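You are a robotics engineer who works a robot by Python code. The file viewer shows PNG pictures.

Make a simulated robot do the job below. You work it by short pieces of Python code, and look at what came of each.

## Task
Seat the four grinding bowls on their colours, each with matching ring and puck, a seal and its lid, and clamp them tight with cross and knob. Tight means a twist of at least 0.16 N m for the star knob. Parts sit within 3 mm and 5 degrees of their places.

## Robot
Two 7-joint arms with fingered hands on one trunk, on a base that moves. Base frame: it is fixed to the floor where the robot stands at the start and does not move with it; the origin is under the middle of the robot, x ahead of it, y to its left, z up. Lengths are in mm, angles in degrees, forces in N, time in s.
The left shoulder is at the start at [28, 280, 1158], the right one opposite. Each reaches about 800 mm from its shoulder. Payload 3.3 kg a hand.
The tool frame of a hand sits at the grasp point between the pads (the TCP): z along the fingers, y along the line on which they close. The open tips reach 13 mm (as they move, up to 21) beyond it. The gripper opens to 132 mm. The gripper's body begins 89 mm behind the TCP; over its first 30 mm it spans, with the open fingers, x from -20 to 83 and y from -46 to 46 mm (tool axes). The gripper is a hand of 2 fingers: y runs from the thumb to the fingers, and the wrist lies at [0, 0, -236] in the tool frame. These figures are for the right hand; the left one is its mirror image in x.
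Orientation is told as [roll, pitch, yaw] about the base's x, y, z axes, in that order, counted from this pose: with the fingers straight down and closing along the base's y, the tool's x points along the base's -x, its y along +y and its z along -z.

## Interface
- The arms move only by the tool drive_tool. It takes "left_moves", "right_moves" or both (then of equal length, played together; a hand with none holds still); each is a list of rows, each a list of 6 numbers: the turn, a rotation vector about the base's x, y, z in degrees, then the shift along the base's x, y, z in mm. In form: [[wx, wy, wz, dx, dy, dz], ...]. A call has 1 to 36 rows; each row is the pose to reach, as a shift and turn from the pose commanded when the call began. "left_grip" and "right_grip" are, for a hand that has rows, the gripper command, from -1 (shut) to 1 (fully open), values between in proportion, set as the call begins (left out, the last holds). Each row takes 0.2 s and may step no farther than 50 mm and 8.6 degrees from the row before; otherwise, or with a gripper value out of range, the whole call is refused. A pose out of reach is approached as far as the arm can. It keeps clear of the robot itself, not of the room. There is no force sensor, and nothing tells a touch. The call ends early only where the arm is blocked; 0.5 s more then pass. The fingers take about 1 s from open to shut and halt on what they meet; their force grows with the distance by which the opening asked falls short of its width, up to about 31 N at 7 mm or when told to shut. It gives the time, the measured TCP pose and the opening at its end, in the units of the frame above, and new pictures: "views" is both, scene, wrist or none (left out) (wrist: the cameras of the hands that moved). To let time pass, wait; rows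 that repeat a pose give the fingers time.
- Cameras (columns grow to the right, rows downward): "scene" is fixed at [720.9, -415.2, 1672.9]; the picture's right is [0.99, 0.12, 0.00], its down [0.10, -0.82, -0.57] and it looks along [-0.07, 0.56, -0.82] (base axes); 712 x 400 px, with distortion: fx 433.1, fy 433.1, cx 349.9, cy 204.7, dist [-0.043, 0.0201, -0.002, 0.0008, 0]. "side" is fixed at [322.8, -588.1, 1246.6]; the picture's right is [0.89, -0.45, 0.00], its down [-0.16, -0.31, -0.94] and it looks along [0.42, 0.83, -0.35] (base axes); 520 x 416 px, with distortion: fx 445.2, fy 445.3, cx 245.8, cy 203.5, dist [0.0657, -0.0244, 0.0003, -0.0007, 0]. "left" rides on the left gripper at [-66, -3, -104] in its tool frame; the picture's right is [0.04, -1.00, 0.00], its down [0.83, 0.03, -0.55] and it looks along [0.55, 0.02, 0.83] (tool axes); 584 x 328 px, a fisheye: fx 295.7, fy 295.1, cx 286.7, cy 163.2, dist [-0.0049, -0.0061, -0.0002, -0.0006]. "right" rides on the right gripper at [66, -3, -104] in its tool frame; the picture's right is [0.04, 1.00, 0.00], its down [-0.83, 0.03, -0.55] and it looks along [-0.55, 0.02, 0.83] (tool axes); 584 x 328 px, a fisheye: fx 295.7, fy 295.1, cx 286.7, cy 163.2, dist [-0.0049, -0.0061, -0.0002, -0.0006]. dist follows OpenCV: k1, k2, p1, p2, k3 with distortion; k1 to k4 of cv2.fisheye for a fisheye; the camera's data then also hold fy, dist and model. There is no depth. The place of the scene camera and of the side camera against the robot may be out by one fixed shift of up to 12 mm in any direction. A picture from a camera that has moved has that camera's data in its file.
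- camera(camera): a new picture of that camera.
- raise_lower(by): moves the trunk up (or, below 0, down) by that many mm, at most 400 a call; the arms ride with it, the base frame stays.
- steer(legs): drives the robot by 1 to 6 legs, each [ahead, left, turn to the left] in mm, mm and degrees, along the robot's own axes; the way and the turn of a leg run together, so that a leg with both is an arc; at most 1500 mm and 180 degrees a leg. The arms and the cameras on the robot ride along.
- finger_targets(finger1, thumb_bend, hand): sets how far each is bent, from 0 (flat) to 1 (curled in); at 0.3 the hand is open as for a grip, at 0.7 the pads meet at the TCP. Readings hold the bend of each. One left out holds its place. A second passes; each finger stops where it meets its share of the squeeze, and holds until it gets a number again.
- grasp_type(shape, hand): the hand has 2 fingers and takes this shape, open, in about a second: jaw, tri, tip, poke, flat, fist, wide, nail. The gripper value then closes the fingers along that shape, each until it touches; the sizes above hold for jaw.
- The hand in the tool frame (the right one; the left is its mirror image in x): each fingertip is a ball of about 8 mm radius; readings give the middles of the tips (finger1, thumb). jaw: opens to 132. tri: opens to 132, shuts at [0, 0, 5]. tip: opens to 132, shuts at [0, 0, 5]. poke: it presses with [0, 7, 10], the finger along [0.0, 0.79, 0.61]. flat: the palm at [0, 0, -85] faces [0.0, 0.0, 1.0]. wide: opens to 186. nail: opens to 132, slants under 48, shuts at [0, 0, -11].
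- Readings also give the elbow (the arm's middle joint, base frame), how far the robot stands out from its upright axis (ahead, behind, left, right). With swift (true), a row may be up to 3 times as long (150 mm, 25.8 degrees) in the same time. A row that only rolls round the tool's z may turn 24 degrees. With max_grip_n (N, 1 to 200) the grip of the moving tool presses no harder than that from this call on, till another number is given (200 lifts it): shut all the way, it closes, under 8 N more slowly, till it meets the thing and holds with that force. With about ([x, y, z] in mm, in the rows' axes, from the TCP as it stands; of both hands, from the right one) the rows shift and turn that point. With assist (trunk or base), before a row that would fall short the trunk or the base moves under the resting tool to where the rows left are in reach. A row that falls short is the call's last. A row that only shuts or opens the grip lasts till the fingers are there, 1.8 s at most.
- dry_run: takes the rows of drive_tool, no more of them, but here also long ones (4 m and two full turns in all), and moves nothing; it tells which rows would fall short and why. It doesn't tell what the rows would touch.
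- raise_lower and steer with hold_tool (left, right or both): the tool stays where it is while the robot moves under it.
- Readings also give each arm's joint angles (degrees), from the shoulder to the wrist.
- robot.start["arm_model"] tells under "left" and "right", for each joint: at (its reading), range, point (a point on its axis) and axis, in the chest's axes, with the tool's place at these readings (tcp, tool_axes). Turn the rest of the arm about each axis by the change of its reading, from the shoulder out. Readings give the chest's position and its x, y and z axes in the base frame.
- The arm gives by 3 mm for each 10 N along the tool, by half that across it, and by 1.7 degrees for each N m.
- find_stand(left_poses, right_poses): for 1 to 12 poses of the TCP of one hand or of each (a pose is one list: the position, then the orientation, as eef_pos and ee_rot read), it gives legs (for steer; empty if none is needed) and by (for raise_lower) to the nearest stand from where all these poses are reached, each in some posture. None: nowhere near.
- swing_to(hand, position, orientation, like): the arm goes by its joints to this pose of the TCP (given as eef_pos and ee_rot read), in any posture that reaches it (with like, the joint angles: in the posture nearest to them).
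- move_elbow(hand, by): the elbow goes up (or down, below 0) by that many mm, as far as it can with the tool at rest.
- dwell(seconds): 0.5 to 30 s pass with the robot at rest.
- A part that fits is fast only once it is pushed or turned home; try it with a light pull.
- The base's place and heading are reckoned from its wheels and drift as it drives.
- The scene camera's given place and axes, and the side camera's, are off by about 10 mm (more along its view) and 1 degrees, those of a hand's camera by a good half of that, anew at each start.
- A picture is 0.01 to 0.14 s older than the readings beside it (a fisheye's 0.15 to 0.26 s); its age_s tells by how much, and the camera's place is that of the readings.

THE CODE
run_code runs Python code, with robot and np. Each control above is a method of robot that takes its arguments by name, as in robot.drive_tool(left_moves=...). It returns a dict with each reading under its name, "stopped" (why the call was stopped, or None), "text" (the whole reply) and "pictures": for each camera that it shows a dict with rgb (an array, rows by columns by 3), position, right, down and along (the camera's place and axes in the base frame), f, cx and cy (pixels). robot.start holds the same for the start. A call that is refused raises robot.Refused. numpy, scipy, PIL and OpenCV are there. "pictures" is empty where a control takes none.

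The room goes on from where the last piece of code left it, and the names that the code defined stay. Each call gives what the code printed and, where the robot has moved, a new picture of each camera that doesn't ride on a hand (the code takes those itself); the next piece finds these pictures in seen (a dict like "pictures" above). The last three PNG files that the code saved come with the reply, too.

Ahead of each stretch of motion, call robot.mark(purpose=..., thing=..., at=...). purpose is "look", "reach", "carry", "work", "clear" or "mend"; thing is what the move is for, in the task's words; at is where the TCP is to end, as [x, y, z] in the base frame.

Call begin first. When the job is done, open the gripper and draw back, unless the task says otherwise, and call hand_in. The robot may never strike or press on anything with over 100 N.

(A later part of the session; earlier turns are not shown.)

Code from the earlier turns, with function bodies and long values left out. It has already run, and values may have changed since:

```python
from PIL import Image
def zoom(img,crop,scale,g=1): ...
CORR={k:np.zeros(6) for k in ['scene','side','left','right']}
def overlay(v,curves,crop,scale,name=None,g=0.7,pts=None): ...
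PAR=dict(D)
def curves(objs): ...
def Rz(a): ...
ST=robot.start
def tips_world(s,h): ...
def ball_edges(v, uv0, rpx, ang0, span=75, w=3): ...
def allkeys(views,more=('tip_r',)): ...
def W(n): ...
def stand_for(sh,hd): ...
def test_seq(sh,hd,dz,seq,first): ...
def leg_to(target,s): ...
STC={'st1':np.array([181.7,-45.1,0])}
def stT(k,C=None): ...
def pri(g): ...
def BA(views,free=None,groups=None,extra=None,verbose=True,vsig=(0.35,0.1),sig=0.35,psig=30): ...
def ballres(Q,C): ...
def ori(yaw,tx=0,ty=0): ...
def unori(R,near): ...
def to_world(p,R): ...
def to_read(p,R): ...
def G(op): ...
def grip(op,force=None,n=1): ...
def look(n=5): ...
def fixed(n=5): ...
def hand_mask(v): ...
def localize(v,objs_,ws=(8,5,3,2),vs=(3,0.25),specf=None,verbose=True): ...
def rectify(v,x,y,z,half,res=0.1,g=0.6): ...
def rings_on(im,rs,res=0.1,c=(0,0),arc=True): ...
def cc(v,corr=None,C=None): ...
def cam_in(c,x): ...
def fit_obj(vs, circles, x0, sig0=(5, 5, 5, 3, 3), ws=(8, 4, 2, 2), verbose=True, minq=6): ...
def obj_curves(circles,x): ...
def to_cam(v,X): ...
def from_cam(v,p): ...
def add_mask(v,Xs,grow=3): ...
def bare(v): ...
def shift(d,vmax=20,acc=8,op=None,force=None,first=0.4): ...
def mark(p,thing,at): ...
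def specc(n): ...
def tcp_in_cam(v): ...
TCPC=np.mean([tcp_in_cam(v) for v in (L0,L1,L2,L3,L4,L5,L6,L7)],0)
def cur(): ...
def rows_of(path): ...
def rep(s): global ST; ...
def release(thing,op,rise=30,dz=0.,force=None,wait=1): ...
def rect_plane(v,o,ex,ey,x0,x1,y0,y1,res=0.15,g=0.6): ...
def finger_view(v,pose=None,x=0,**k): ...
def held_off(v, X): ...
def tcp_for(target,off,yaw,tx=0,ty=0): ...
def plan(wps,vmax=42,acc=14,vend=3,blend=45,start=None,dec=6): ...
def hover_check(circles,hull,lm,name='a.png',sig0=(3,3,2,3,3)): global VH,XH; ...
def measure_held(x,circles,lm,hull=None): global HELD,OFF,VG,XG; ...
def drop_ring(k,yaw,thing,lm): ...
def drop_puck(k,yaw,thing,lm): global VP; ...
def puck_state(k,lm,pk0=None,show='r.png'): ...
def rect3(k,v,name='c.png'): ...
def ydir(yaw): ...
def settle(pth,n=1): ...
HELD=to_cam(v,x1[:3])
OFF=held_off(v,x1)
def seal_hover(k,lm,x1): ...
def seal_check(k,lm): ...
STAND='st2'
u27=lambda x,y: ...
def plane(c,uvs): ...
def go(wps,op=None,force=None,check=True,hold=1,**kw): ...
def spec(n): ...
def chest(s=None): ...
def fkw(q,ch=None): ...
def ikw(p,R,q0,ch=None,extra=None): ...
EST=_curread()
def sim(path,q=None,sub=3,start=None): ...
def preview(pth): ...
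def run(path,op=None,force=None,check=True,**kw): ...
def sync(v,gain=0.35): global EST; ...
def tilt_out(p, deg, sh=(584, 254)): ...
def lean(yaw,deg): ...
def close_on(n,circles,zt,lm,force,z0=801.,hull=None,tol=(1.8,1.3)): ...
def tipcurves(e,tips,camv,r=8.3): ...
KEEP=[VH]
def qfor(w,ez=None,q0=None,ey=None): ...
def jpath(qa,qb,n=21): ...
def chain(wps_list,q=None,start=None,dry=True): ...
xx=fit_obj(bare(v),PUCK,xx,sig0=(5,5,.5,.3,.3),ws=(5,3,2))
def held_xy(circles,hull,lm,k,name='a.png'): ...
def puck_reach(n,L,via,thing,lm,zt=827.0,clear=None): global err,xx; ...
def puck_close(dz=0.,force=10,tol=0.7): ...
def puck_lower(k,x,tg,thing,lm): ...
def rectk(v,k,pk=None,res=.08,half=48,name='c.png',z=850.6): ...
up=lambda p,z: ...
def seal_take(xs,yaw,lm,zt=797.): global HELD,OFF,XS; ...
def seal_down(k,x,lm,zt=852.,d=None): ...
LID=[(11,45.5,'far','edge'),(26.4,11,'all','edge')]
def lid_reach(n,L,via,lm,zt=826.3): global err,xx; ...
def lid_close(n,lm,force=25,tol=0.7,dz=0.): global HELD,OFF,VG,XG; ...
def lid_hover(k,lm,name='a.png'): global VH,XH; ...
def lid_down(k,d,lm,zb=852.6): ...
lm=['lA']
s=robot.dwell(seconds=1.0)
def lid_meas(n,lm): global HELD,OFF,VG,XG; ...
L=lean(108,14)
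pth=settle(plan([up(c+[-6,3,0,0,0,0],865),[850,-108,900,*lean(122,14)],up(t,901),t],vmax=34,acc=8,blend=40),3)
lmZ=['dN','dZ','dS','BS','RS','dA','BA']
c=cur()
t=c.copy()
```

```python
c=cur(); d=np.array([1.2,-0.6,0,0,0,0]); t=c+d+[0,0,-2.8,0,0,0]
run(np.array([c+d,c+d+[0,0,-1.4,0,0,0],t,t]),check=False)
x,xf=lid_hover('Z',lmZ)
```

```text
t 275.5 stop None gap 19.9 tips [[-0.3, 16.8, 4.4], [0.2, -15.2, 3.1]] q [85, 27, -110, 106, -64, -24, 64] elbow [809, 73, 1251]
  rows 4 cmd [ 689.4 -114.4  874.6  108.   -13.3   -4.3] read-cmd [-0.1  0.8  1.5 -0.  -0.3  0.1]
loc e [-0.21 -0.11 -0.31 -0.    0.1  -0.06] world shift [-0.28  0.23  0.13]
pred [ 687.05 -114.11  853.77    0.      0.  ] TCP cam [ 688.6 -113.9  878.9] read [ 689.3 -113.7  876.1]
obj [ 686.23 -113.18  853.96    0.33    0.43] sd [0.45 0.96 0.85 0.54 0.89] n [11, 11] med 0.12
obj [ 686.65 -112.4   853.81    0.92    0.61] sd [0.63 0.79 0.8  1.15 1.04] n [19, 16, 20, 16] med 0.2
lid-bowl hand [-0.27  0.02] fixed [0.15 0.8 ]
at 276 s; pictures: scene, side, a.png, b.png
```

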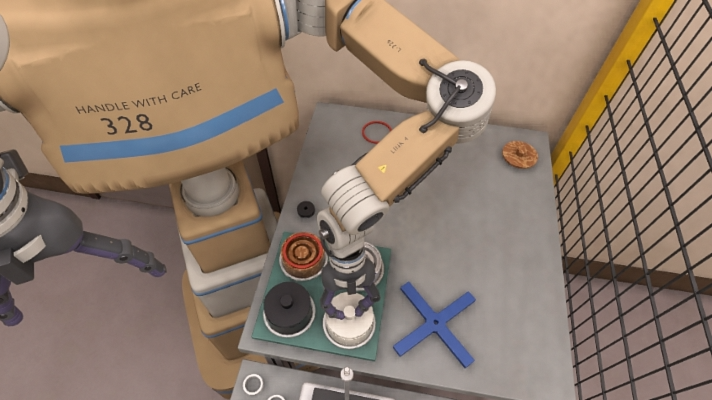

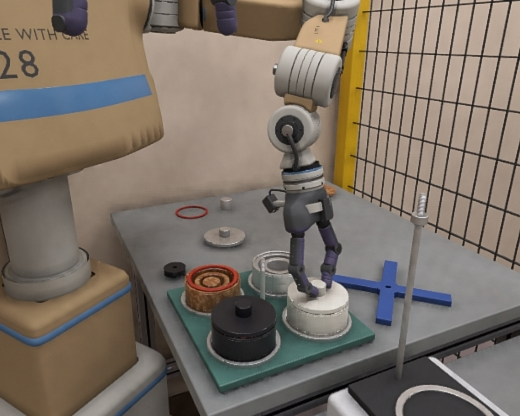

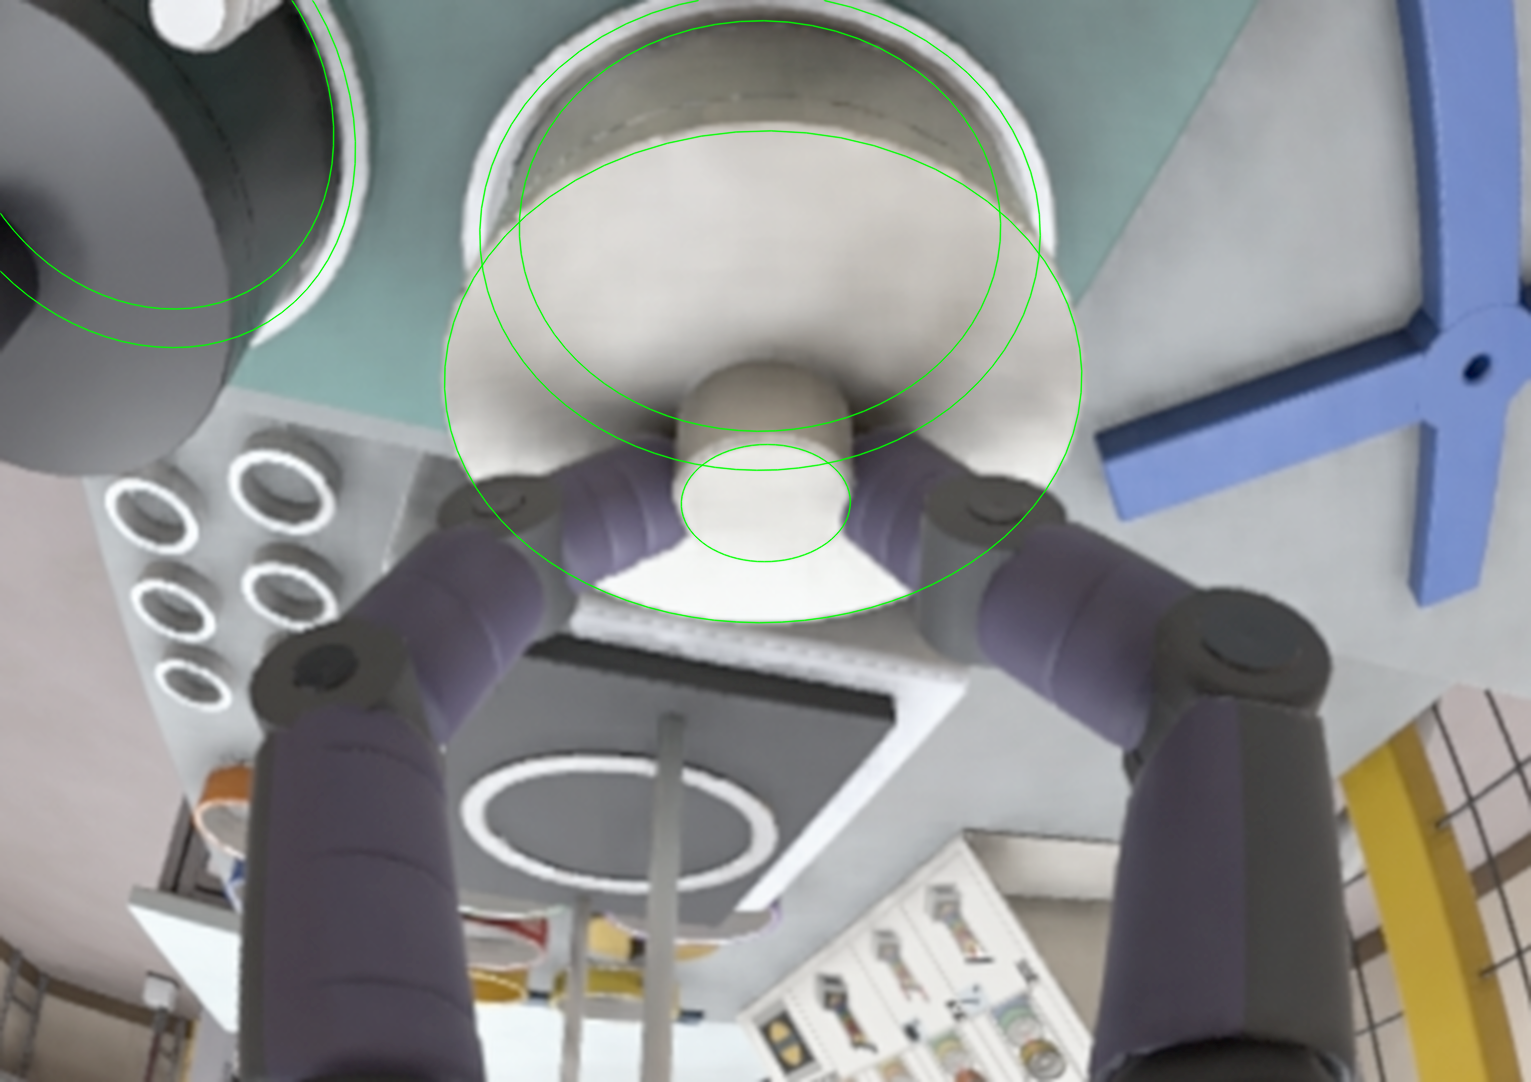

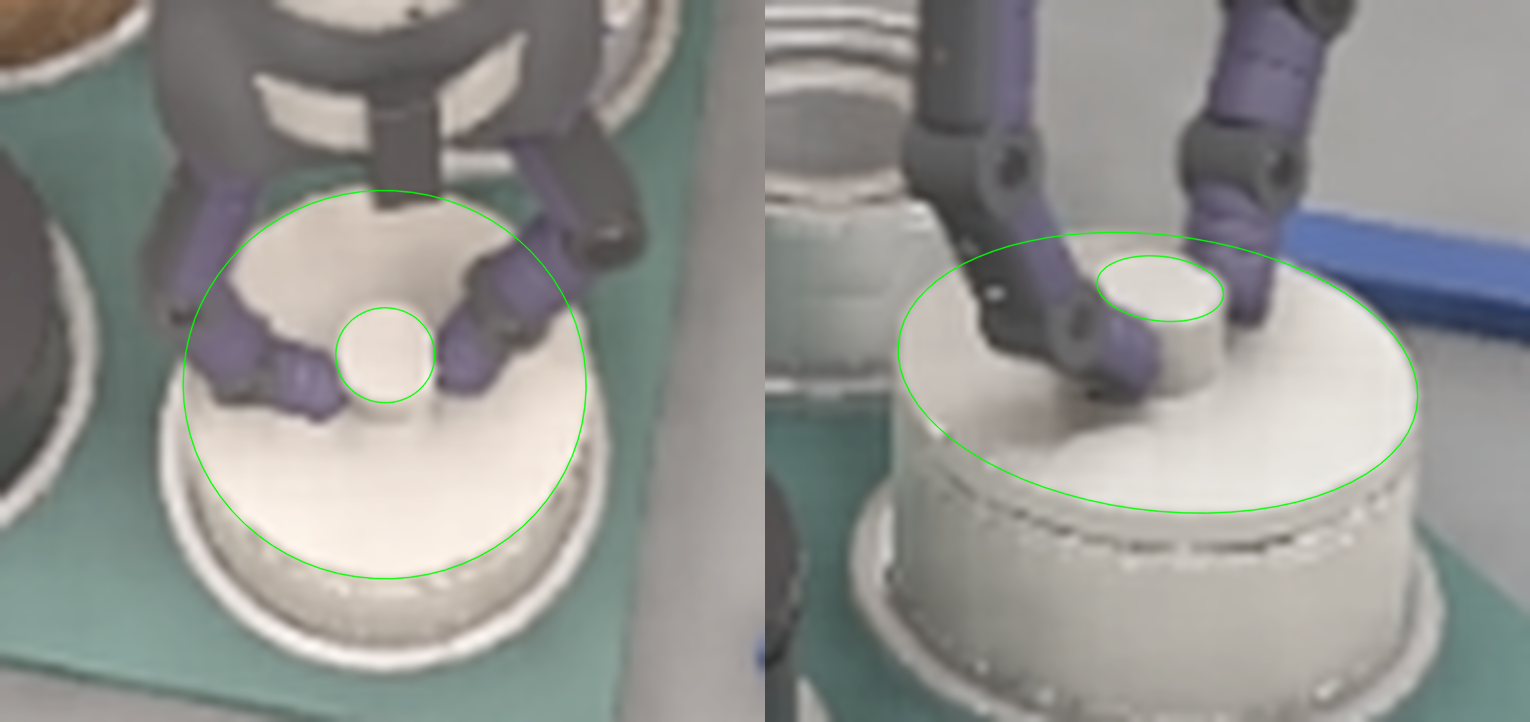

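```python
PAR['LZx'],PAR['LZy']=686.4,-113.1
c=cur(); mark('clear','zirconia lid',up(c,905))
grip(38)
if ST['left_finger_gap']<28: s=robot.dwell(seconds=0.5); rep(s)
c=cur(); L=[128,0,0]; mark('reach','agate lid',np.r_[W('lA'),826])
lm=['pS','lS','s4']
lid_reach('lA',L,[up(c,910),[800,30,900,115,-8,-3],[1020,335,872,*L]],lm,zt=826.0)
```

```text
t 276.8 stop None gap 42.3 tips [[-0.6, 28.2, 3.9], [0.2, -28.9, 4.7]] q [85, 27, -110, 106, -64, -24, 64] elbow [811, 72, 1251]
elbow y max 406.0 end q [55, 76, -127, 32, -27, 46, -4] elbow [ 853.  336. 1219.] err 0.0 | ok
t 281.7 stop None gap 44.1 tips [[0.9, 30.3, 4.7], [0.2, -30.2, 5.1]] q [51, 75, -123, 28, -27, 48, -5] elbow [853, 329, 1209]
  rows 23 cmd [1067.8  399.   826.   128.     0.     0. ] read-cmd [-0.2  2.7 -2.1  0.1 -0.   0.2]
loc e [-1.79  1.44 -0.99  0.06  0.   -0.02] world shift [-1.07 -1.57  1.63]
cam-est [-1.1  1.1  0.6] read-est [-0.2  2.7 -2.1]
obj [1067.76  399.02  800.99    0.01    0.05] sd [0.24 0.28 0.42 0.24 0.26] n [15, 46] med 0.15
[1066.7  400.1  823.9] [ 1.1 -1.1  2.1] [ 1.5 -0.2  0. ]
at 282 s; pictures: scene, side, a.png
```

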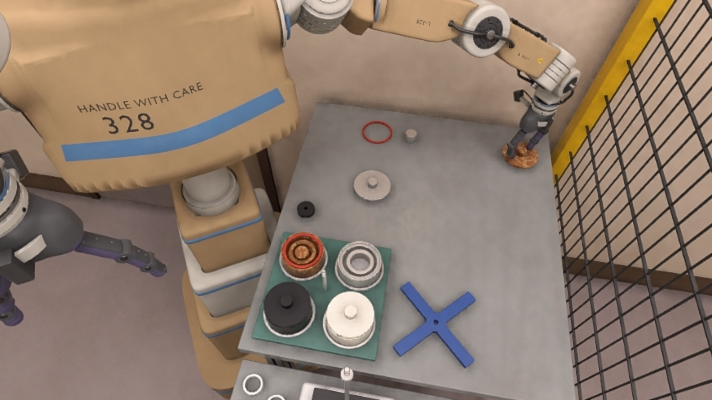

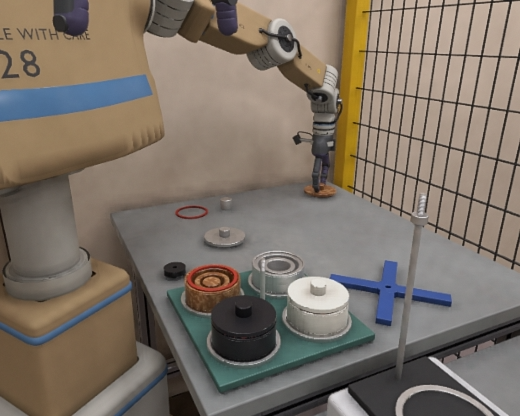

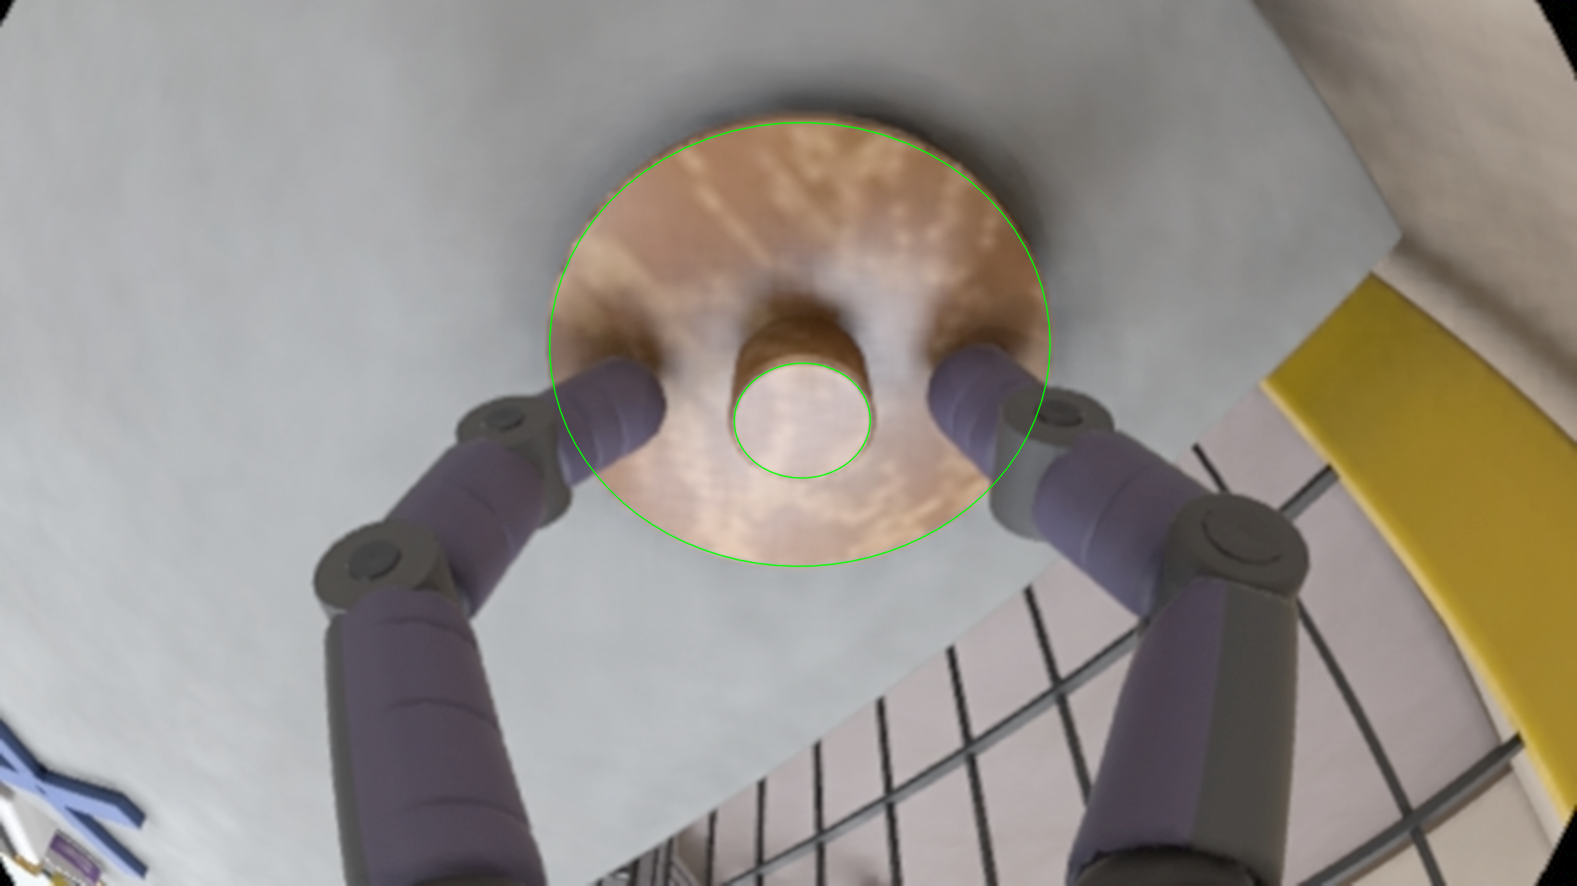

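```python
grip(0,force=25)
if ST['left_finger_gap']>23: s=robot.dwell(seconds=0.8); rep(s)
lid_meas('lA',lm)
```

```text
t 282.4 stop None gap 31.8 tips [[0.5, 23.8, 5.2], [-0.2, -23.3, 4.5]] q [51, 75, -123, 28, -27, 48, -5] elbow [853, 336, 1208]
t 283.3 stop None gap 20.0 tips [[-0.4, 16.6, 4.9], [0.5, -16.1, 4.2]] q [50, 75, -123, 28, -27, 48, -5] elbow [854, 330, 1210]
loc e [-1.62  1.86 -1.47  0.08  0.04  0.01] world shift [-0.89 -1.54  2.25]
obj [1067.79  399.05  800.98    0.05    0.06] sd [0.35 0.36 0.45 0.26 0.27] n [9, 19] med 0.13
OFF [ 1.23  0.38 26.  ] ball mid - lid [-0.63  1.01 21.45] along tool x -1.18
at 283 s; pictures: scene, side, g.png
```

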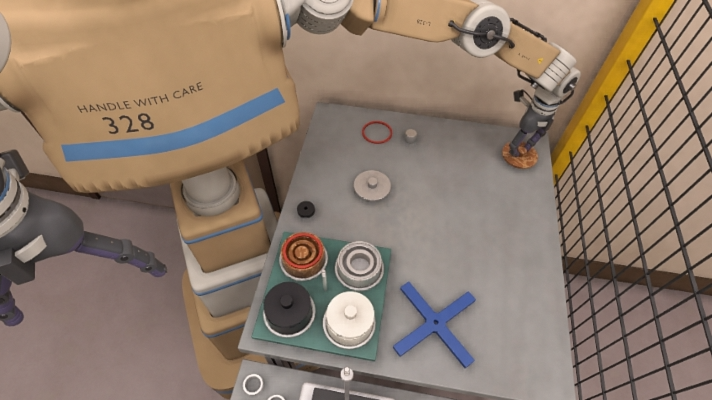

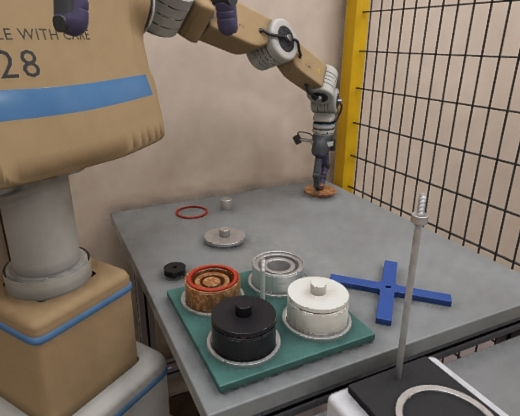

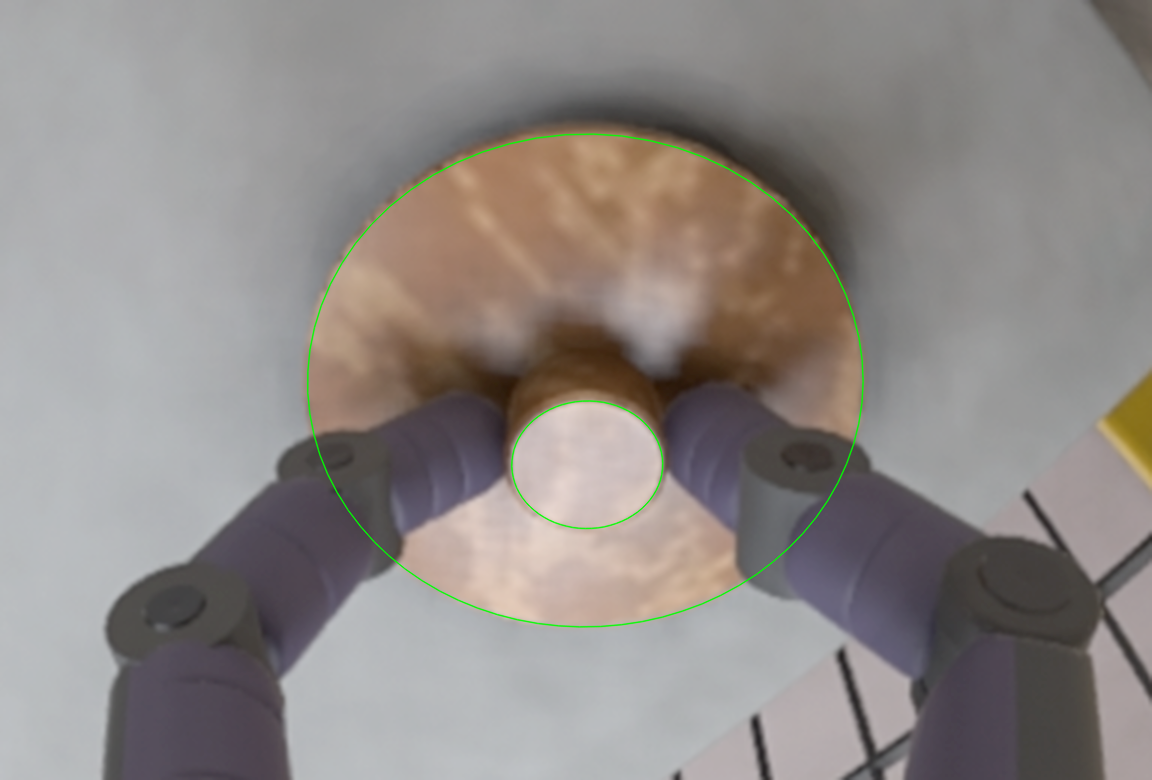

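```python
L=[128,0,0]; t=tcp_for([*(W('BA')+[0.2,0.1]),863],OFF,*L); c=cur(); print(t)
mark('carry','agate lid',up(t,879))
pth=settle(plan([up(c+[-5,-4,0,0,0,0],865),[770,95,900,*L],[650,35,902,*L],up(t,901),t],vmax=38,acc=9,blend=45),3); o=preview(pth)
print('post clearance',np.hypot(pth[:,0]-627,pth[:,1]+49).min()); run(pth)
lmA=['dN','dA','dZ','dS','BS','RS']
x,xf=lid_hover('A',lmA); KEEP.append(VH)
```

```text
[567.74076125  16.5048945  888.99856816 128.           0.           0.        ]
elbow y max 418.0 end q [83, 13, -108, 130, -80, -19, 125] elbow [ 758.   26. 1238.] err 0.0 | ok
post clearance 76.9943909063945
t 288.6 stop None gap 19.2 tips [[0.2, 17.4, 4.8], [-0.8, -14.4, 3.5]] q [91, 10, -117, 130, -69, -17, 125] elbow [748, 12, 1274]
  rows 26 cmd [567.7  16.5 889.  128.    0.    0. ] read-cmd [ 0.6 -1.   0.6 -0.   0.  -0. ]
loc e [ 0.16  0.74 -0.58  0.07 -0.02 -0.06] world shift [ 0.3  -0.15  0.89]
pred [568.99  14.56 863.25   0.     0.  ] TCP cam [568.4  15.7 889.2] read [568.3  15.5 889.6]
obj [568.54  14.33 863.6   -0.51  -1.17] sd [0.66 1.   1.44 0.99 1.11] n [9, 12] med 0.19
obj [567.73  15.13 864.19   0.99   0.05] sd [0.67 1.22 1.   1.24 1.4 ] n [13, 16, 19, 11] med 0.39
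lid-bowl hand [ 0.54 -0.87] fixed [-0.27 -0.07]
at 289 s; pictures: scene, side, a.png, b.png
```

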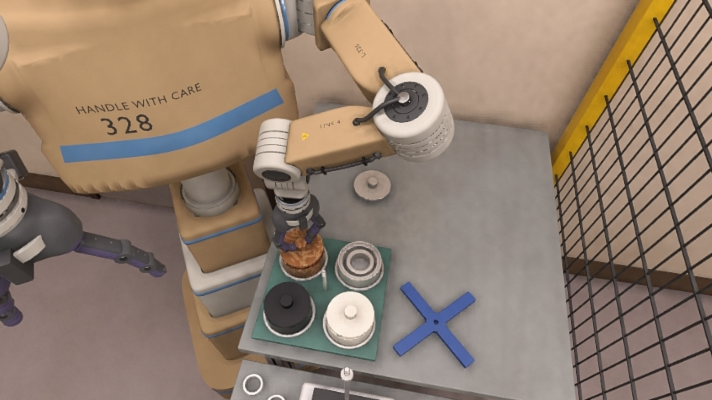

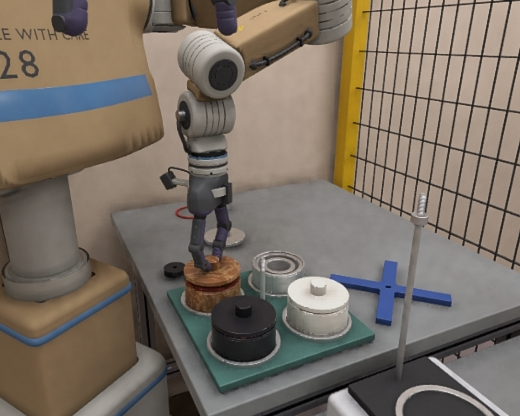

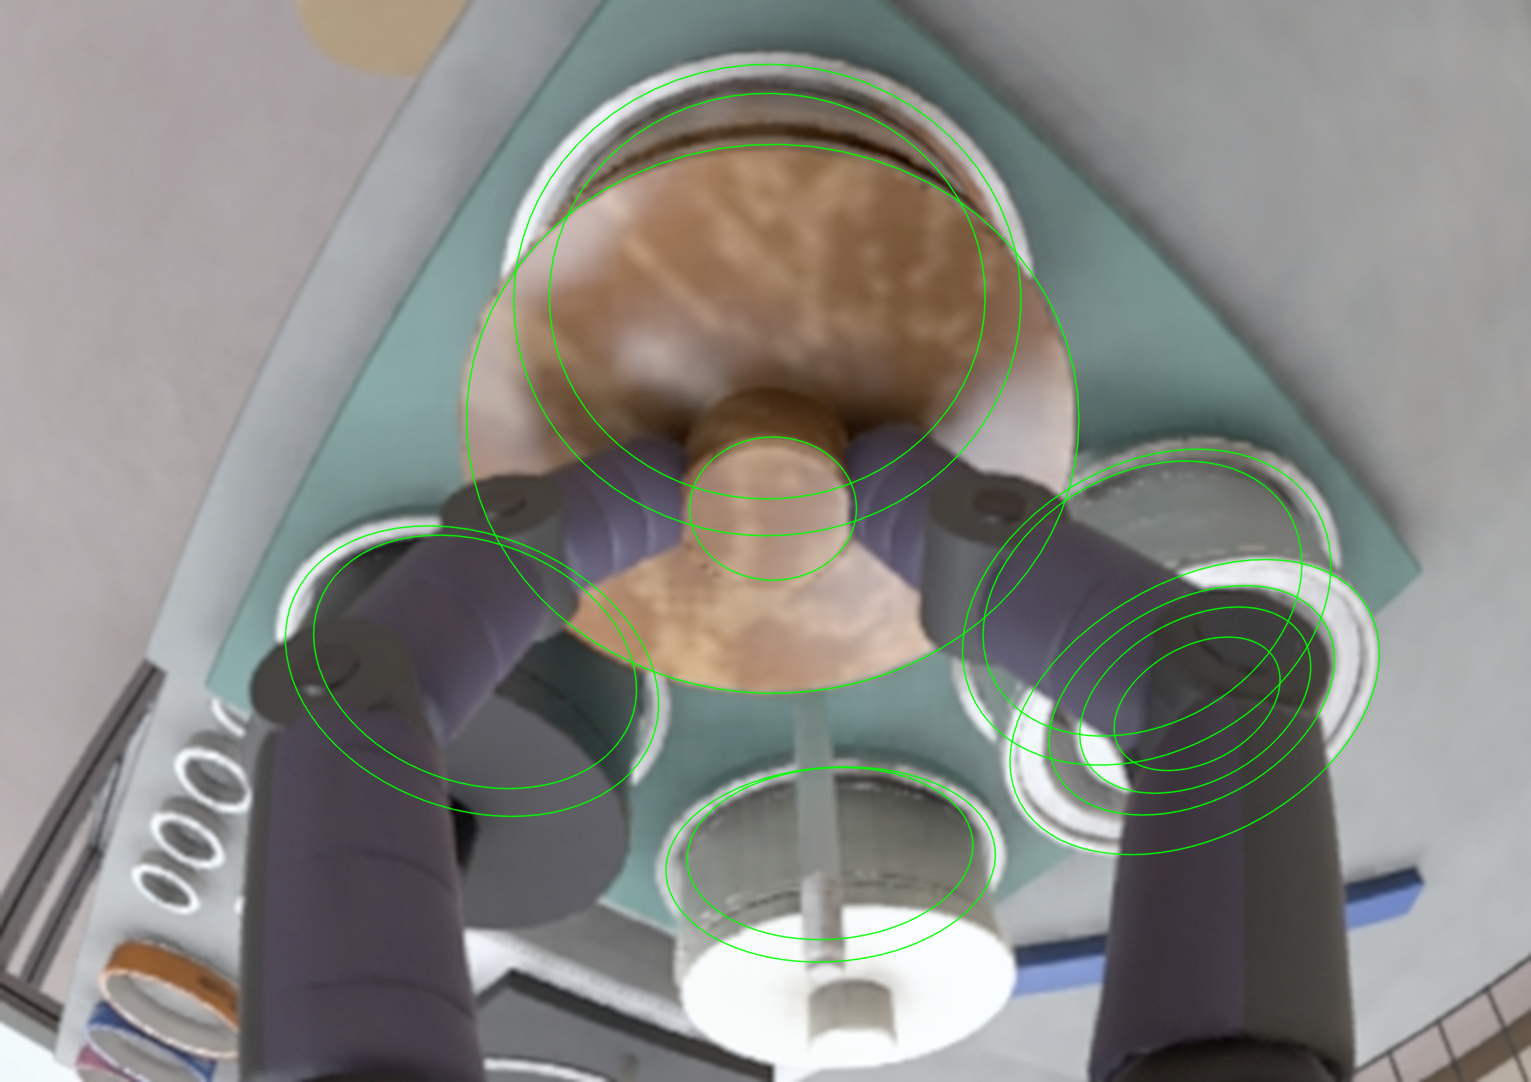

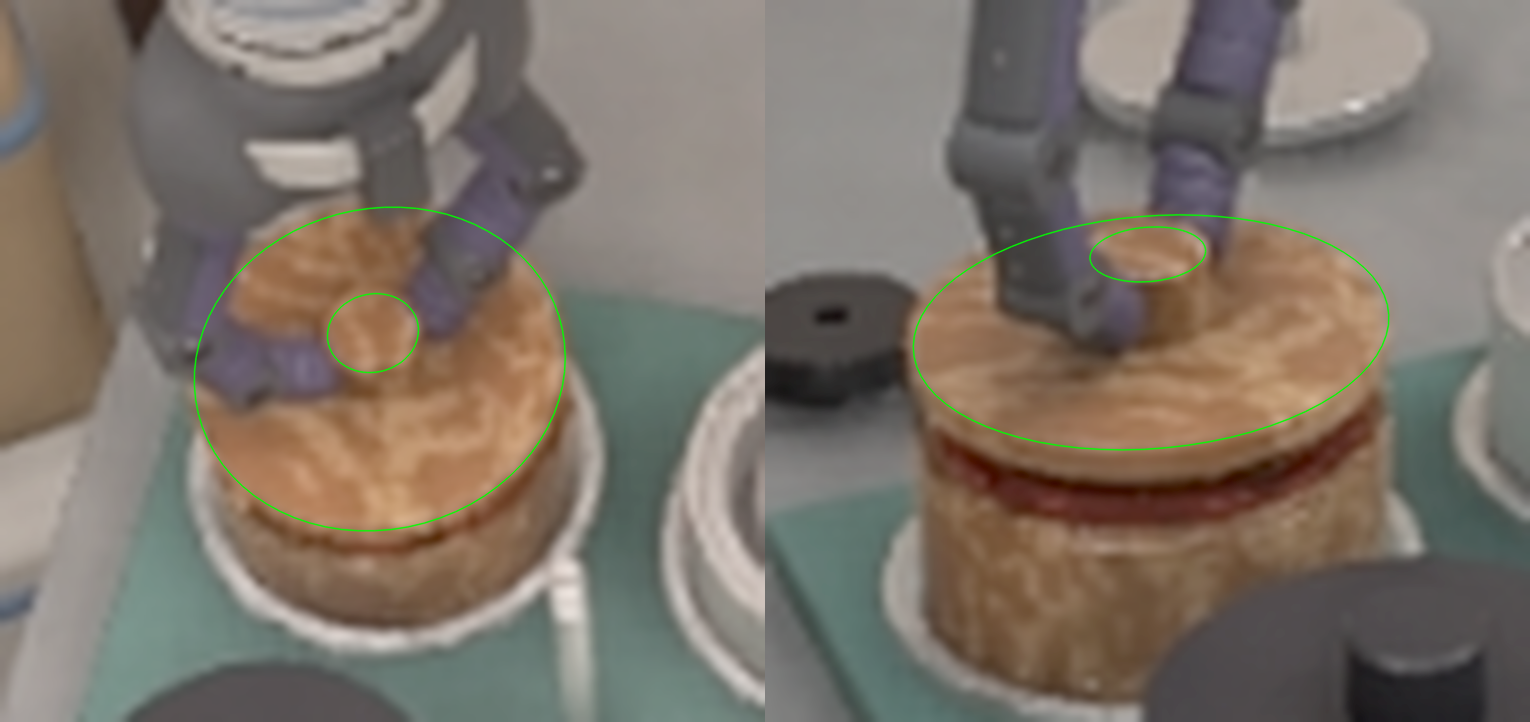

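```python
c=cur(); t=c.copy(); t[:2]+=[0.35,0.9]; t[2]=850.8-(ori(*c[3:])@OFF)[2]
go([up(t,c[2]-3),t],vmax=5,acc=4,blend=2,hold=2,dec=3)
x,xf=lid_hover('A',lmA)
```

```text
t 289.7 stop None gap 19.2 tips [[0.2, 17.4, 4.8], [-0.8, -14.4, 3.5]] q [89, 10, -118, 129, -68, -19, 124] elbow [749, 12, 1264]
  rows 5 cmd [568.1  17.4 876.8 128.    0.    0. ] read-cmd [ 0.7 -0.5  0.8 -0.   0.  -0. ]
loc e [ 0.8  -0.44 -0.46  0.01 -0.1  -0.04] world shift [0.29 0.97 0.14]
pred [569.18  16.66 852.14   0.     0.  ] TCP cam [568.6  17.7 878.1] read [568.8  16.9 877.6]
obj [568.67  15.77 852.27  -1.24  -0.89] sd [1.11 0.75 1.59 0.82 1.32] n [8, 11] med 0.13
obj [568.3   17.18 852.89   0.8    0.29] sd [0.64 1.17 1.02 1.25 1.33] n [13, 16, 17, 13] med 0.32
lid-bowl hand [0.67 0.57] fixed [0.3  1.98]
at 290 s; pictures: scene, side, a.png, b.png
```

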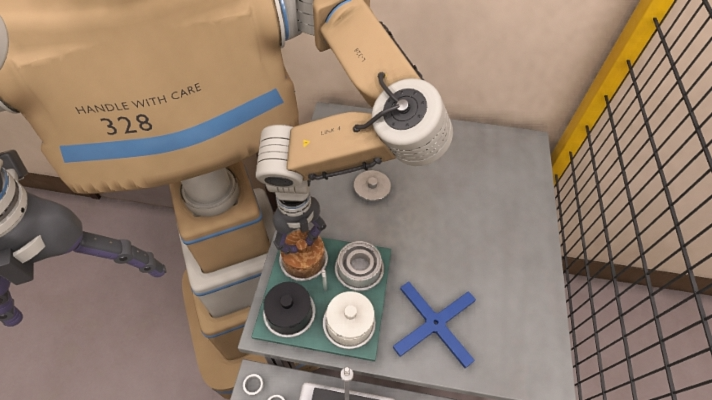

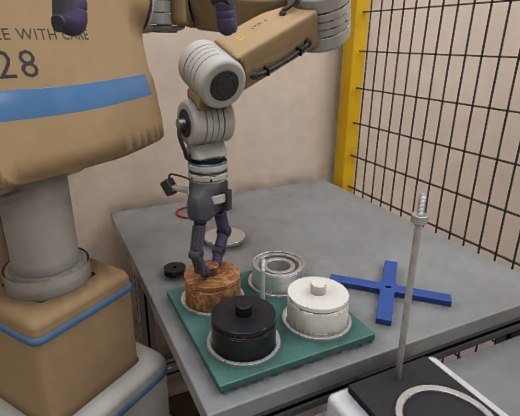

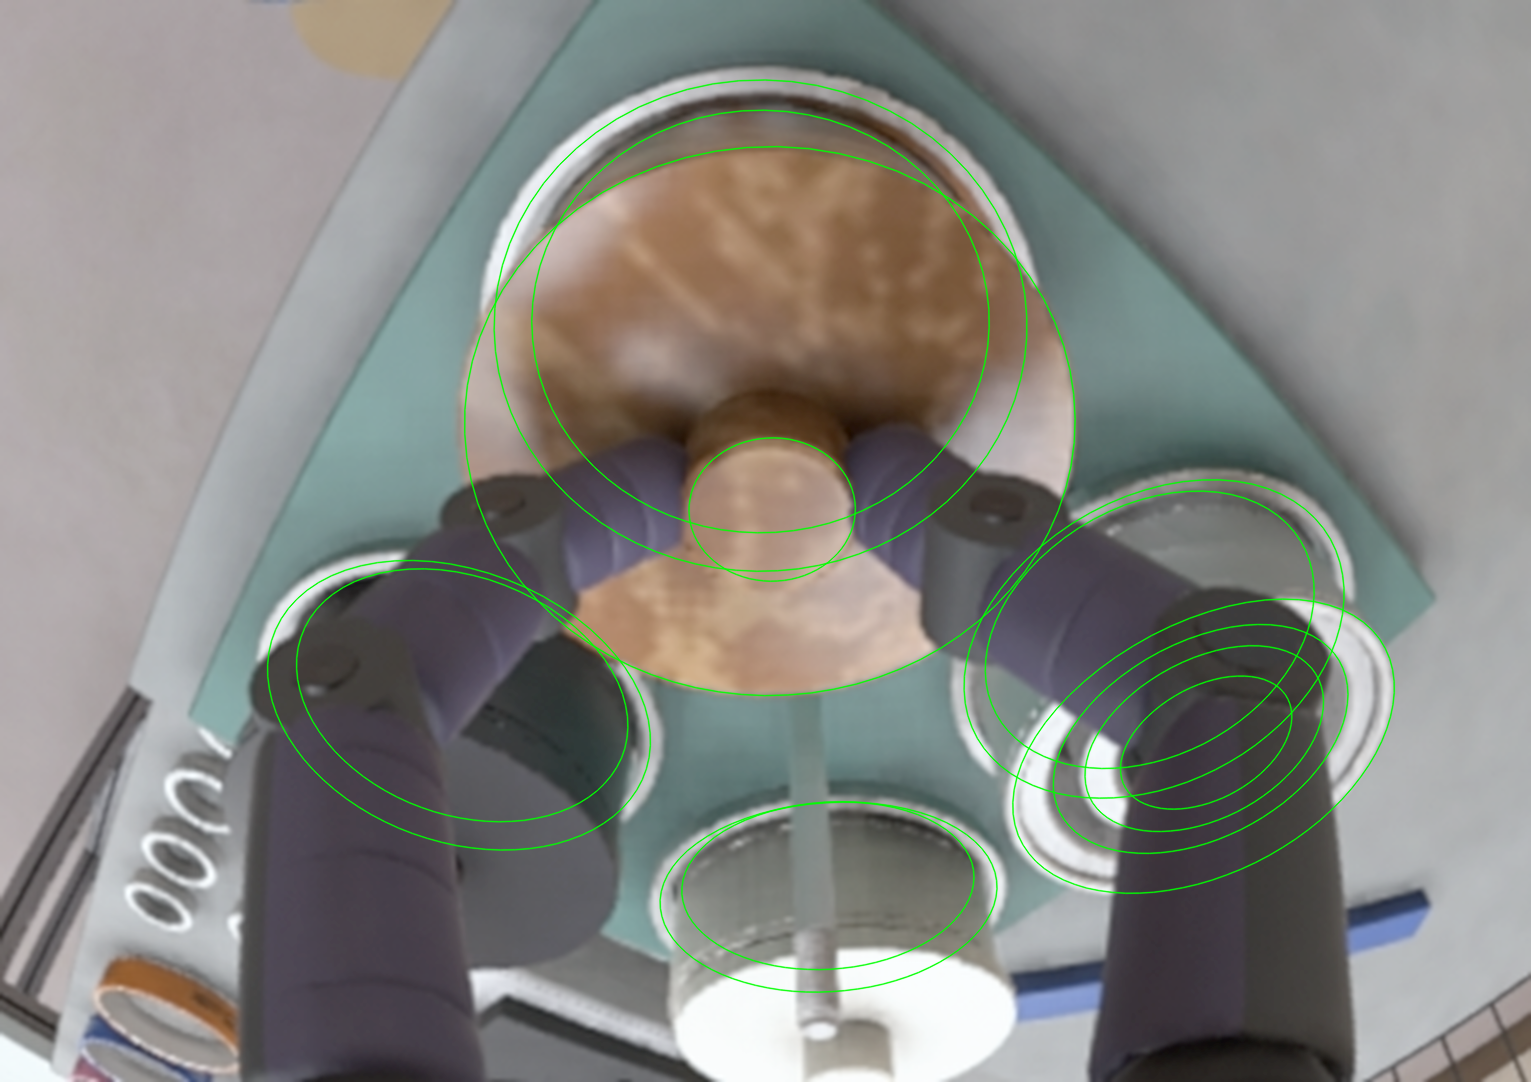

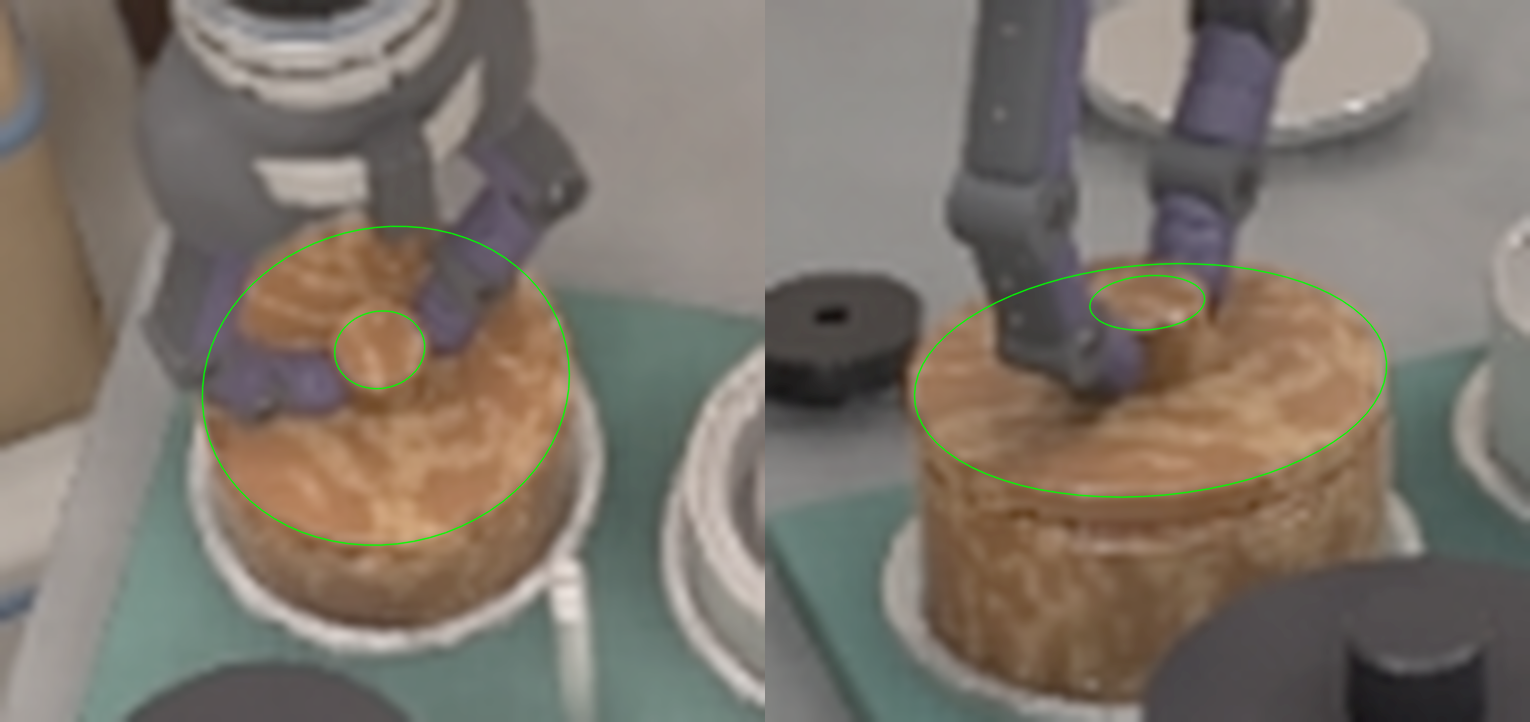

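```python
PAR['LAx'],PAR['LAy']=568.5,16.0
c=cur(); mark('clear','agate lid',up(c,905))
grip(38)
if ST['left_finger_gap']<28: s=robot.dwell(seconds=0.5); rep(s)
print(STC, CORR, STAND)
```

```text
t 291.8 stop None gap 40.7 tips [[-0.1, 27.3, 4.2], [-0.3, -31.3, 5.0]] q [89, 10, -118, 129, -68, -19, 124] elbow [749, 12, 1264]
{'st1': array([181.7, -45.1,   0. ]), 'st2': array([327.2, 129.3,   0. ])} {'scene': array([ 6.53956573, -3.0436286 ,  9.58920225,  0.11489502,  0.33807081,  0.84983563]), 'side': array([-0.75585885, 12.06173828,  9.48942621,  0.20111256, -0.2841898 , -0.45575622]), 'left': array([-3.17176389,  2.69983265, -5.21882239,  0.05773712,  0.39678823,  0.34283236]), 'right': array([ 3.1297837 ,  1.10694101,  8.98543172, -0.07017523, -0.04400405,  0.10203605]), 'st1': array([ 0.29794006,  0.43834339, -0.54670205, -0.0081025 , -0.0074998 , -0.09655551]), 'st2': array([ 1.54721376,  0.03516618, -0.43650114, -0.02697917,  0.07553455,  0.05805337])} st2
at 292 s; pictures: scene, side
```

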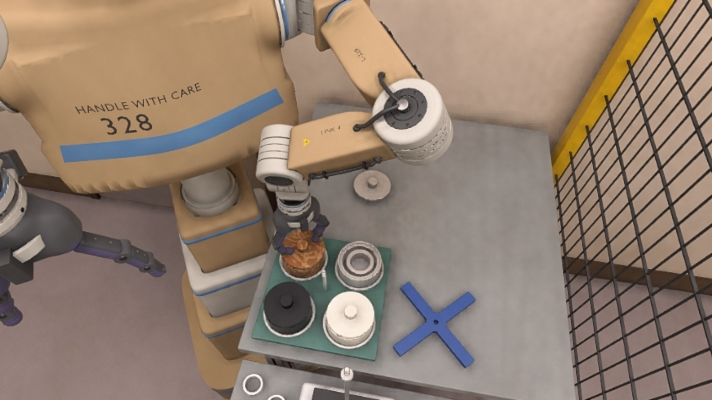

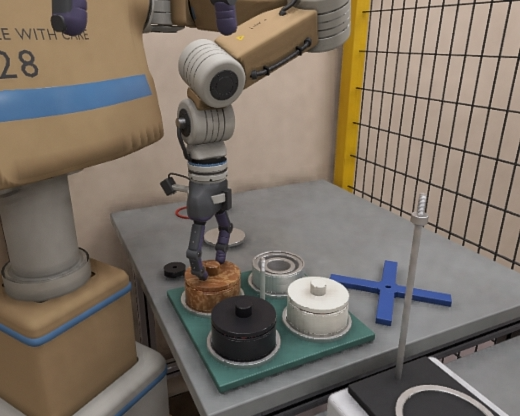

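```python
S,D_=fixed(8)
def rect_at(st,hl,hw,z):
    P=np.array([[hl,hw],[hl,-hw],[-hl,-hw],[-hl,hw],[hl,hw]]); P=np.vstack([np.linspace(a,b,12) for a,b in zip(P[:-1],P[1:])]); return np.c_[P@Rz(st[2])[:2,:2].T+st[:2],np.full(len(P),z)]
st=np.array([328.5,129.3,-59.8])
cv_=[rect_at(st,290,200,0),rect_at(st,290,200,300),np.array([[530,-162,z] for z in np.linspace(0,780,20)])]
a=overlay(S,cv_,(60,130,340,400),3.2,g=.6); b=overlay(D_,cv_,(0,146,280,416),3.2,g=.6)
Image.fromarray(np.hstack([a,b])).save('a.png')
print(robot.start['text'][:200]); print([l for l in robot.start['text'].split('\n') if 'stands' in l]); print([l for l in ST['text'].split('\n') if 'stands' in l])
Image.fromarray(np.hstack([zoom(robot.start['pictures']['scene']['rgb'],(0,0,360,400),2.4,.7),zoom(robot.start['pictures']['side']['rgb'],(0,16,360,416),2.4,.7)])).save('b.png')
```

```text
time: 0.0
left_eef_pos: [441.6, 331.0, 1103.8]
left_ee_rot: [0.0, 0.1, 0.0]
left_finger_gap: 132.2
left_shape: jaw
left_bend: [0.3, 0.3]
left_fingertips: [[0.4, 74.7, 5.3], [0.1, -74.6, 4.7]]
left_joi
['stands out: [533.0, 280.0, 420.0, 340.0]']
['stands out: [440.0, 300.0, 379.0, 341.0]']
at 292 s; pictures: a.png, b.png
```

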